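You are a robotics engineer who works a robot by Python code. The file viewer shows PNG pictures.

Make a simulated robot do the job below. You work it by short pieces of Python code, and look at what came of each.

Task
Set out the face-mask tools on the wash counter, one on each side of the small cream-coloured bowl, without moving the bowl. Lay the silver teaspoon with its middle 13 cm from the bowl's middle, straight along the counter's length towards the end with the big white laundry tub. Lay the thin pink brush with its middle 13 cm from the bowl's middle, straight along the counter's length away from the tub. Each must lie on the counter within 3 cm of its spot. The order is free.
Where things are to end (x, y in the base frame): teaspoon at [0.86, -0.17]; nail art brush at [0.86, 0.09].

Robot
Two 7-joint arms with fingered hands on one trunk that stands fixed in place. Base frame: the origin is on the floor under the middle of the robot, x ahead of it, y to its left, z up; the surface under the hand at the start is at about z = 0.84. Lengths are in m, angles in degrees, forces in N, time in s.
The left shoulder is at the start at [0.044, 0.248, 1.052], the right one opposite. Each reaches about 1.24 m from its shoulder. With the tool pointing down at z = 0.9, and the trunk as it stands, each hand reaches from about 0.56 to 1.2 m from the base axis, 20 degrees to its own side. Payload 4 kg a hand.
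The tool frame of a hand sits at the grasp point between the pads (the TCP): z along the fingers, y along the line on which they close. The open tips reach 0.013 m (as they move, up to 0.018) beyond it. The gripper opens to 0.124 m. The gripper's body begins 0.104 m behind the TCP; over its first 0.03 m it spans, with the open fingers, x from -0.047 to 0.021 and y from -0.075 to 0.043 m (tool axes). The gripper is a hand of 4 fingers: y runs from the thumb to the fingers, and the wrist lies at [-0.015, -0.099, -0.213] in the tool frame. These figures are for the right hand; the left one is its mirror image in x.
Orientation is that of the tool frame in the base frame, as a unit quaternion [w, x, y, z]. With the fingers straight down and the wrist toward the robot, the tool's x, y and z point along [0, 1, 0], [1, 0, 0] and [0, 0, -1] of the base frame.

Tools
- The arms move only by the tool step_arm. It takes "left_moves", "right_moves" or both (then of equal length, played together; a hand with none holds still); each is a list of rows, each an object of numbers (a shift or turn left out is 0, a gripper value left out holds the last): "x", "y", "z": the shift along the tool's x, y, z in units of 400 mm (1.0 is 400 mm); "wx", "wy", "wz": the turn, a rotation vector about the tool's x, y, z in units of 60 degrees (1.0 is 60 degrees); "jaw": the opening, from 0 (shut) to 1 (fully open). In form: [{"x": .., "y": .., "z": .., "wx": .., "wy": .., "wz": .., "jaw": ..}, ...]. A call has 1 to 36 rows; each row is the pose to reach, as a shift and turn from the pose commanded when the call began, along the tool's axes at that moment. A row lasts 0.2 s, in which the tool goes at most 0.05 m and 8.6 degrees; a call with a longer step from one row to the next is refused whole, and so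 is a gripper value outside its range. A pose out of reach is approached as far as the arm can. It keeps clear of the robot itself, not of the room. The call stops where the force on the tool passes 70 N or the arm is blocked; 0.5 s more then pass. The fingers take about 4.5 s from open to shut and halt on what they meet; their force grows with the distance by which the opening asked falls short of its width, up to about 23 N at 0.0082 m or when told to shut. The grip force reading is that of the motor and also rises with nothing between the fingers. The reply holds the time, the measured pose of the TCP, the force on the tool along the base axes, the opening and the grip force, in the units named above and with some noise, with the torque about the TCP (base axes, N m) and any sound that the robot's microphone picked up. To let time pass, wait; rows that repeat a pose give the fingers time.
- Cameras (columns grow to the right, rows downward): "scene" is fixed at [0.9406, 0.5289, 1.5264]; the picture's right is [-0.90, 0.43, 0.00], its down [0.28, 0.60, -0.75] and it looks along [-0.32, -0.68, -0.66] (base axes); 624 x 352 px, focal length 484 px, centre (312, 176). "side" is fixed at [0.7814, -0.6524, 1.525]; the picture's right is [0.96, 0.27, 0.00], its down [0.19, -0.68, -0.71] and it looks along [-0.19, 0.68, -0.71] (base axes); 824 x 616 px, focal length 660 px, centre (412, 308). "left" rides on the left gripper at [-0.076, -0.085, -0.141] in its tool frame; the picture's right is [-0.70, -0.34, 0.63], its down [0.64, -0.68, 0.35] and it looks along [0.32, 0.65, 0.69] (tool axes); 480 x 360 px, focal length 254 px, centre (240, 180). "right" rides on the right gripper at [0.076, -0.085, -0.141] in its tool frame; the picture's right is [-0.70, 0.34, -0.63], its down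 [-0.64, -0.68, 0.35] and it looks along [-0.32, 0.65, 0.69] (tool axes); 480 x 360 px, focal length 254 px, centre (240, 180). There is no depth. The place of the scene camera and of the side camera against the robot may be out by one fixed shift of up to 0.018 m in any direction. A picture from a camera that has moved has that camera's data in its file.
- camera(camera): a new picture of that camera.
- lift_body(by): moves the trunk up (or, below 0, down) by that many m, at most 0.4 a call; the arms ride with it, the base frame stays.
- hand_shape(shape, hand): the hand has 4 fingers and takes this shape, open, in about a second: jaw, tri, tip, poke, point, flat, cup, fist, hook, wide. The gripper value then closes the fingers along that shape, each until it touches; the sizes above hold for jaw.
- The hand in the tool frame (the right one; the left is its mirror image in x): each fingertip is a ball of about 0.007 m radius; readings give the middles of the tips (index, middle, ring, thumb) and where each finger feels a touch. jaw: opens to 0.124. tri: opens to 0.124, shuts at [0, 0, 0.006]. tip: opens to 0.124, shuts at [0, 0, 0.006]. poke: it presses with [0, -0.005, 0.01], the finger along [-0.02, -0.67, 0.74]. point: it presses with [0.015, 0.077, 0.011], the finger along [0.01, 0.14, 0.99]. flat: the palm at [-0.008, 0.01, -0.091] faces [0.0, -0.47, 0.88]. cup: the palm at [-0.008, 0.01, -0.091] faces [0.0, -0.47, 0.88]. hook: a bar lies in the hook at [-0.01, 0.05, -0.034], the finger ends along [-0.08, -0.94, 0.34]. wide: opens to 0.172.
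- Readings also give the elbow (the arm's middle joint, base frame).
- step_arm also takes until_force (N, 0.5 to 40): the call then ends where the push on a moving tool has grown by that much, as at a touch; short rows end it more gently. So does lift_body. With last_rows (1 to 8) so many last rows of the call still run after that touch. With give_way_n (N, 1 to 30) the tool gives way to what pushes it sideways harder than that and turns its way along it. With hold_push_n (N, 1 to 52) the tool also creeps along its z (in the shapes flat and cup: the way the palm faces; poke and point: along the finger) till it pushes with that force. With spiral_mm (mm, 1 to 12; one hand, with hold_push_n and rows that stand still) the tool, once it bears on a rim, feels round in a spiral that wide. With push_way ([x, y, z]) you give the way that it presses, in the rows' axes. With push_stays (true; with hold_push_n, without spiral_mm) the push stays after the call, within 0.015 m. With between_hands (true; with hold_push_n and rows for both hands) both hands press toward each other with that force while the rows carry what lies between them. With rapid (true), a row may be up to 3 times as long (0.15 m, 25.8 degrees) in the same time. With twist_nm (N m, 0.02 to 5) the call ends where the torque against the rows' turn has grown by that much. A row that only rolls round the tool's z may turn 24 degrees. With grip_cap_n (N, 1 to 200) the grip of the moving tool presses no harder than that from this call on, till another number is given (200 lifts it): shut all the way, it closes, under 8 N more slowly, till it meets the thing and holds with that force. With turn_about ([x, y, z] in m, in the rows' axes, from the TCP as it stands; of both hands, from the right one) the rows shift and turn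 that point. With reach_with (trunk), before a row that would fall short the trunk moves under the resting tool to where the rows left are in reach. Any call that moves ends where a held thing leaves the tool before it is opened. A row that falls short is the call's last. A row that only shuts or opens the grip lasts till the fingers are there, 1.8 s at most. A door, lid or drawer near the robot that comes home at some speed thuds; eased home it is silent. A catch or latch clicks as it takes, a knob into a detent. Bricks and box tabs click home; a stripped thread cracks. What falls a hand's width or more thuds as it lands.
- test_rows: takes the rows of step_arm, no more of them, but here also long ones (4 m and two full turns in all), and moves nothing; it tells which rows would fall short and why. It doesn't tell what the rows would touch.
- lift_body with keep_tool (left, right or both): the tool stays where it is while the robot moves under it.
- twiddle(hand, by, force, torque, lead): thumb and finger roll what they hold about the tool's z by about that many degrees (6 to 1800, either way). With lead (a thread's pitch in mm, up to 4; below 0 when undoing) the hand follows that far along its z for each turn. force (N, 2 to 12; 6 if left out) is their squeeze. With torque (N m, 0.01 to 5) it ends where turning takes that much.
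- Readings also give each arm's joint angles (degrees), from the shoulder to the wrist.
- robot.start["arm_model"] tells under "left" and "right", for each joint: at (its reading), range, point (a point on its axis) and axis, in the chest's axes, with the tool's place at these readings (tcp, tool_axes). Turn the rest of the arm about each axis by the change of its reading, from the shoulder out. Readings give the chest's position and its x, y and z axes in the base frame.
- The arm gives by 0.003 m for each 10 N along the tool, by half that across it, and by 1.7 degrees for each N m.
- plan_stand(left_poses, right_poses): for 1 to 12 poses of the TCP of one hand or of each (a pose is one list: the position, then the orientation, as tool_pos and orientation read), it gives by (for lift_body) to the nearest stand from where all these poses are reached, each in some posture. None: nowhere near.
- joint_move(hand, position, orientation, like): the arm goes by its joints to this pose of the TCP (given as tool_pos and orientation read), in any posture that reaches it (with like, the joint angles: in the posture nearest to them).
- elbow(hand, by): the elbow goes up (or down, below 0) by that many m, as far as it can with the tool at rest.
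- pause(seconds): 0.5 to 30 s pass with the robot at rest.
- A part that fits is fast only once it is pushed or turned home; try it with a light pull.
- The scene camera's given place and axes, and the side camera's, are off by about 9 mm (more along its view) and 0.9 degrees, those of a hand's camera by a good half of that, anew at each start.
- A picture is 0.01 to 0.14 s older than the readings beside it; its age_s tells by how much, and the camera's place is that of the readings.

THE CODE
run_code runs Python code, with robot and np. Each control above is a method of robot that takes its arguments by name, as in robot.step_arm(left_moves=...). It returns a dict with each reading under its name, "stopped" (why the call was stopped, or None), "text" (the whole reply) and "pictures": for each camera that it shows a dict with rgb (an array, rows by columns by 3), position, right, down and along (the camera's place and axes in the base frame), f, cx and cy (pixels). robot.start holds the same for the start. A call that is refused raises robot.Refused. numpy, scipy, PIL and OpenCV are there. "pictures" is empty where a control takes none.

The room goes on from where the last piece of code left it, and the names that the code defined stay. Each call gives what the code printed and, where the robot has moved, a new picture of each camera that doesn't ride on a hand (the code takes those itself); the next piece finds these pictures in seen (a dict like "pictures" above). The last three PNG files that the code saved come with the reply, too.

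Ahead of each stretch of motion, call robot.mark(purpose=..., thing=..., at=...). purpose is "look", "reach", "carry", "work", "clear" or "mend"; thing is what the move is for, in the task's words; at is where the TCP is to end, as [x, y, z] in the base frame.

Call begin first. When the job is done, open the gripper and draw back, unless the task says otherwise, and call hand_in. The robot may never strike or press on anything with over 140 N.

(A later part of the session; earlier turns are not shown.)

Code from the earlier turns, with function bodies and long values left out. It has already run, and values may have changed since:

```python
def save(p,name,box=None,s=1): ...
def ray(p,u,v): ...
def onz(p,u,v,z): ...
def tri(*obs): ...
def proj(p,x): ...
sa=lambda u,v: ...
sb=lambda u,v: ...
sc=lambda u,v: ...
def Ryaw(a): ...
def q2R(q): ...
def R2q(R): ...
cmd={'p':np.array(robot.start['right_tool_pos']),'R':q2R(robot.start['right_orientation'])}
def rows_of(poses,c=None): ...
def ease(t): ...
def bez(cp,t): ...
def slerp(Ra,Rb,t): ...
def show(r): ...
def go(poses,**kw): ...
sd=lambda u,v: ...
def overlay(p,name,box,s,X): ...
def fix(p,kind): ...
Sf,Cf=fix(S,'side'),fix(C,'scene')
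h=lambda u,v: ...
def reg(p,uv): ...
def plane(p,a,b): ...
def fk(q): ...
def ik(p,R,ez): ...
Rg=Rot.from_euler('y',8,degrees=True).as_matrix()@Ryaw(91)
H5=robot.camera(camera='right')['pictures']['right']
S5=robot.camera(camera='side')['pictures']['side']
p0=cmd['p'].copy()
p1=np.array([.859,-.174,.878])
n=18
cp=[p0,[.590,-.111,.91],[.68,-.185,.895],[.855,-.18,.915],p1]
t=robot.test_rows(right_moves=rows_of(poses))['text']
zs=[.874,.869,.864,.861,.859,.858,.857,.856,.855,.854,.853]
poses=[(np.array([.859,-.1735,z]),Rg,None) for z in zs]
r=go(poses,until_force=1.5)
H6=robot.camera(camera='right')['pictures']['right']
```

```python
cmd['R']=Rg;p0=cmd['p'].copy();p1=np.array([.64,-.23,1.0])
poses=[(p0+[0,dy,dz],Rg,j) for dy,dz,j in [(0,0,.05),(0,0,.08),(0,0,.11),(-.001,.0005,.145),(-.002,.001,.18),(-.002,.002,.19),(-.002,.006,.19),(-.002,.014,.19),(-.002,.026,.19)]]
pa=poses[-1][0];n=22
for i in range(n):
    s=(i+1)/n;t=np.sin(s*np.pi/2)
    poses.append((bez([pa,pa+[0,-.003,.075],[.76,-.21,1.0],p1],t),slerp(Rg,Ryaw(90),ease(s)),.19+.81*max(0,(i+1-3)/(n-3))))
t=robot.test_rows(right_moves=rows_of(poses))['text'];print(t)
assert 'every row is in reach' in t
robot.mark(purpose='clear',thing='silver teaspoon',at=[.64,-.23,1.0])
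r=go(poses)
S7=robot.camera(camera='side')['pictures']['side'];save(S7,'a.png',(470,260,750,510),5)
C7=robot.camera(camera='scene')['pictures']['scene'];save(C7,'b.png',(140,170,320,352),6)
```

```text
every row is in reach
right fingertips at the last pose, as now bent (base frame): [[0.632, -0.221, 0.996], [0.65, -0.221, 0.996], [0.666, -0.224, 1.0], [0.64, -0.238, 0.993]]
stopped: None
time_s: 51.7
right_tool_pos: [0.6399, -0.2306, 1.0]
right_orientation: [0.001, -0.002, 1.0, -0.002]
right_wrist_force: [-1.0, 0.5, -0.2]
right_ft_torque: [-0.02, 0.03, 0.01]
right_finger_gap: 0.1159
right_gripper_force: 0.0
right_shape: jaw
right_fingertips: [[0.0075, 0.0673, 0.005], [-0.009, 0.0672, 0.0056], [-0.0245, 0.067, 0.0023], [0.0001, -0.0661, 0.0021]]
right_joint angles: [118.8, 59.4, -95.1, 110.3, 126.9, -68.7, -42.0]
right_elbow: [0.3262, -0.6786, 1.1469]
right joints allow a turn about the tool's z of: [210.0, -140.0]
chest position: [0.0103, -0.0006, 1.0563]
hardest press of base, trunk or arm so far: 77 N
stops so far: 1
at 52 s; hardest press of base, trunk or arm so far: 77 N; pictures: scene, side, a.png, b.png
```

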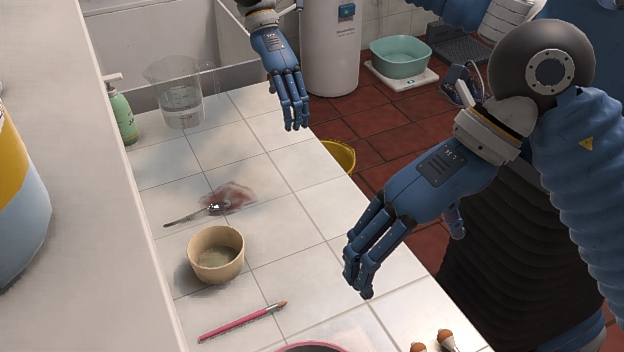

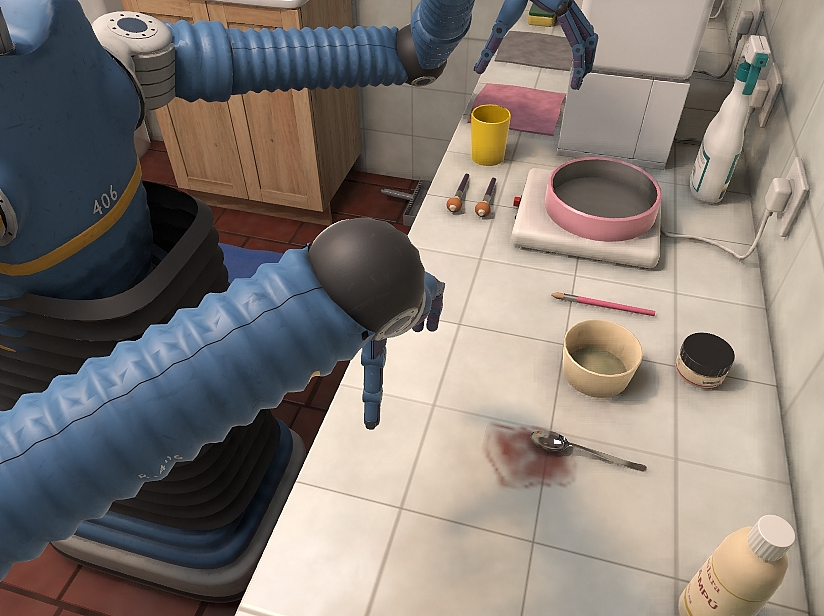

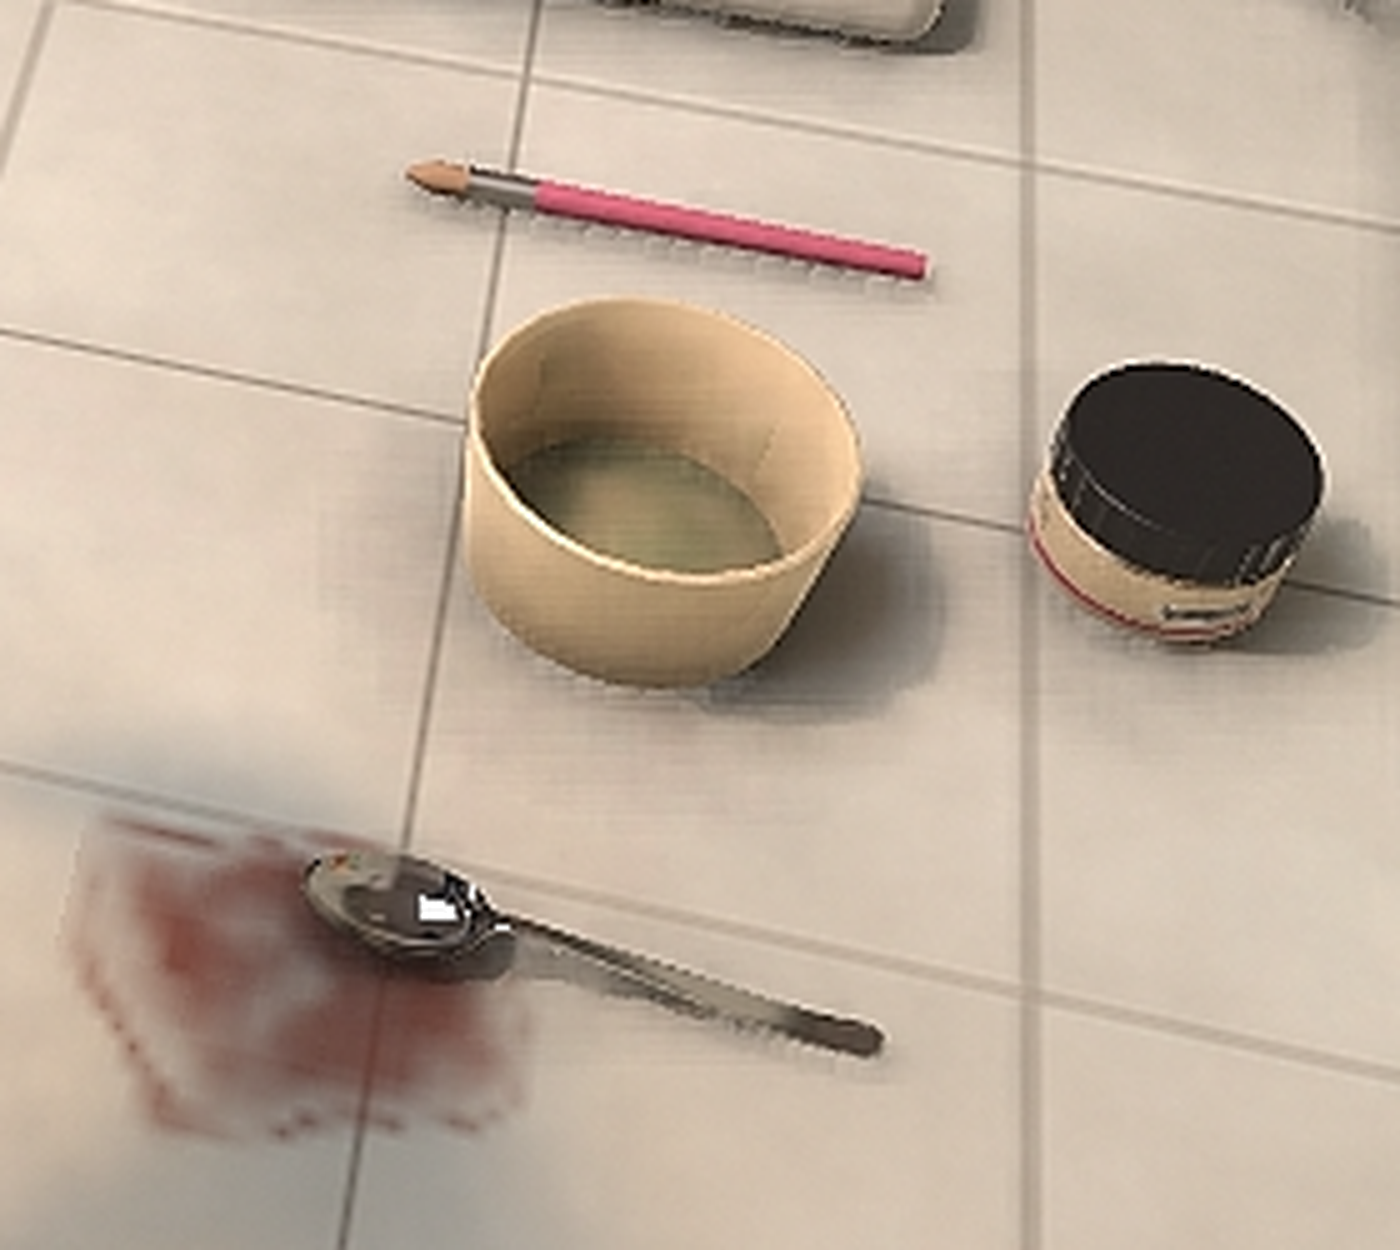

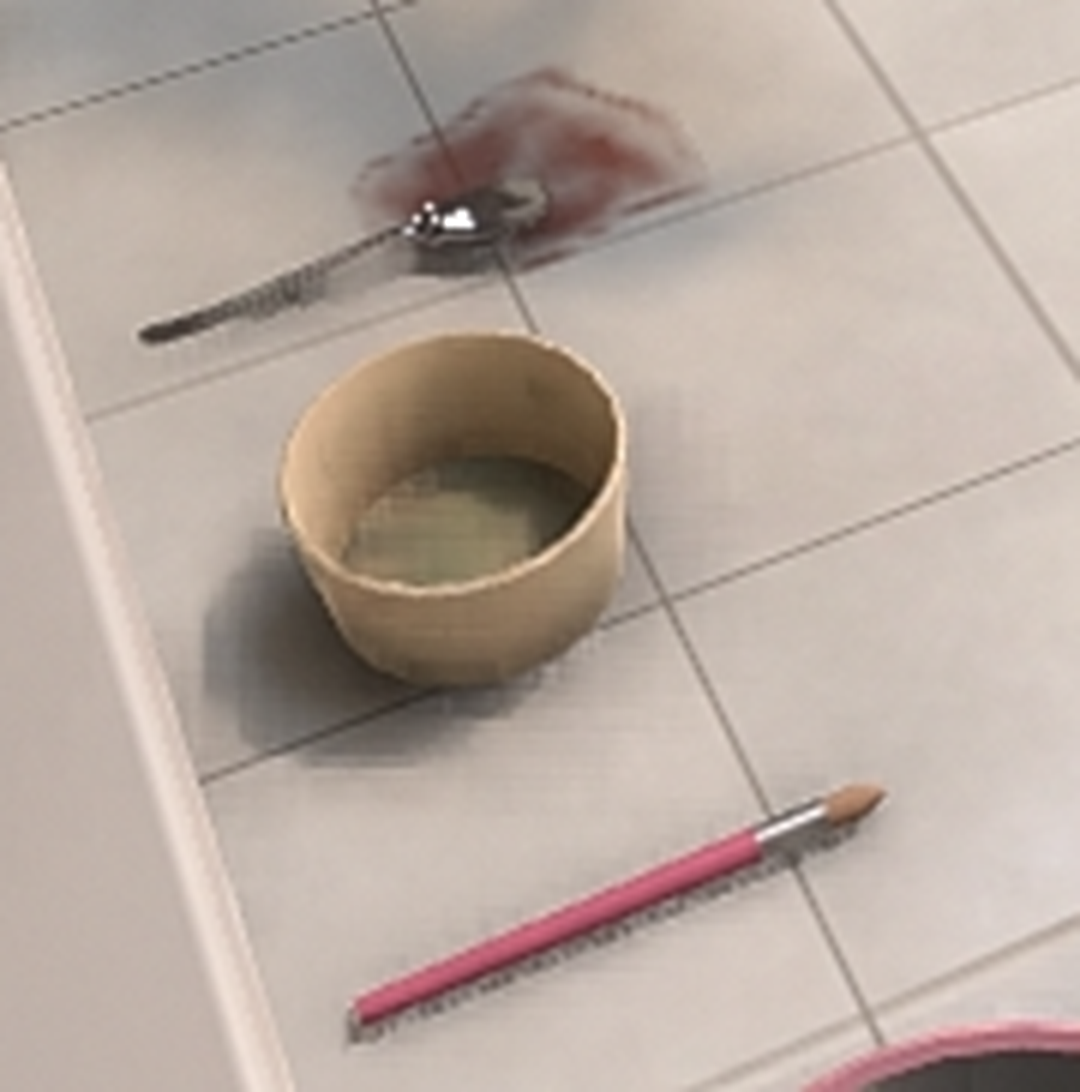

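```python
f_=lambda a,b:tri((Sf,470+a[0]/5,260+a[1]/5),(Cf,140+b[0]/6,170+b[1]/6))[0]
br=(f_((405,173),(887,793))+f_((928,268),(355,1015)))/2
sp=(f_((303,878),(548,195))+f_((885,1042),(138,336)))/2
bw=f_((666,438),(453,463))
print('brush',br,br[:2]-bw[:2]);print('spoon',sp,sp[:2]-bw[:2]);print('bowl',bw,'(start 0.8618 -0.0393)')
```

```text
brush [0.8594 0.0902 0.8461] [-0.0026  0.1292]
spoon [ 0.8627 -0.1735  0.8477] [ 0.0007 -0.1345]
bowl [ 0.862  -0.039   0.8894] (start 0.8618 -0.0393)
at 52 s; hardest press of base, trunk or arm so far: 77 N; pictures: none, as the robot has not moved
```

Request:
hand_in()

```text
Handed in.
```

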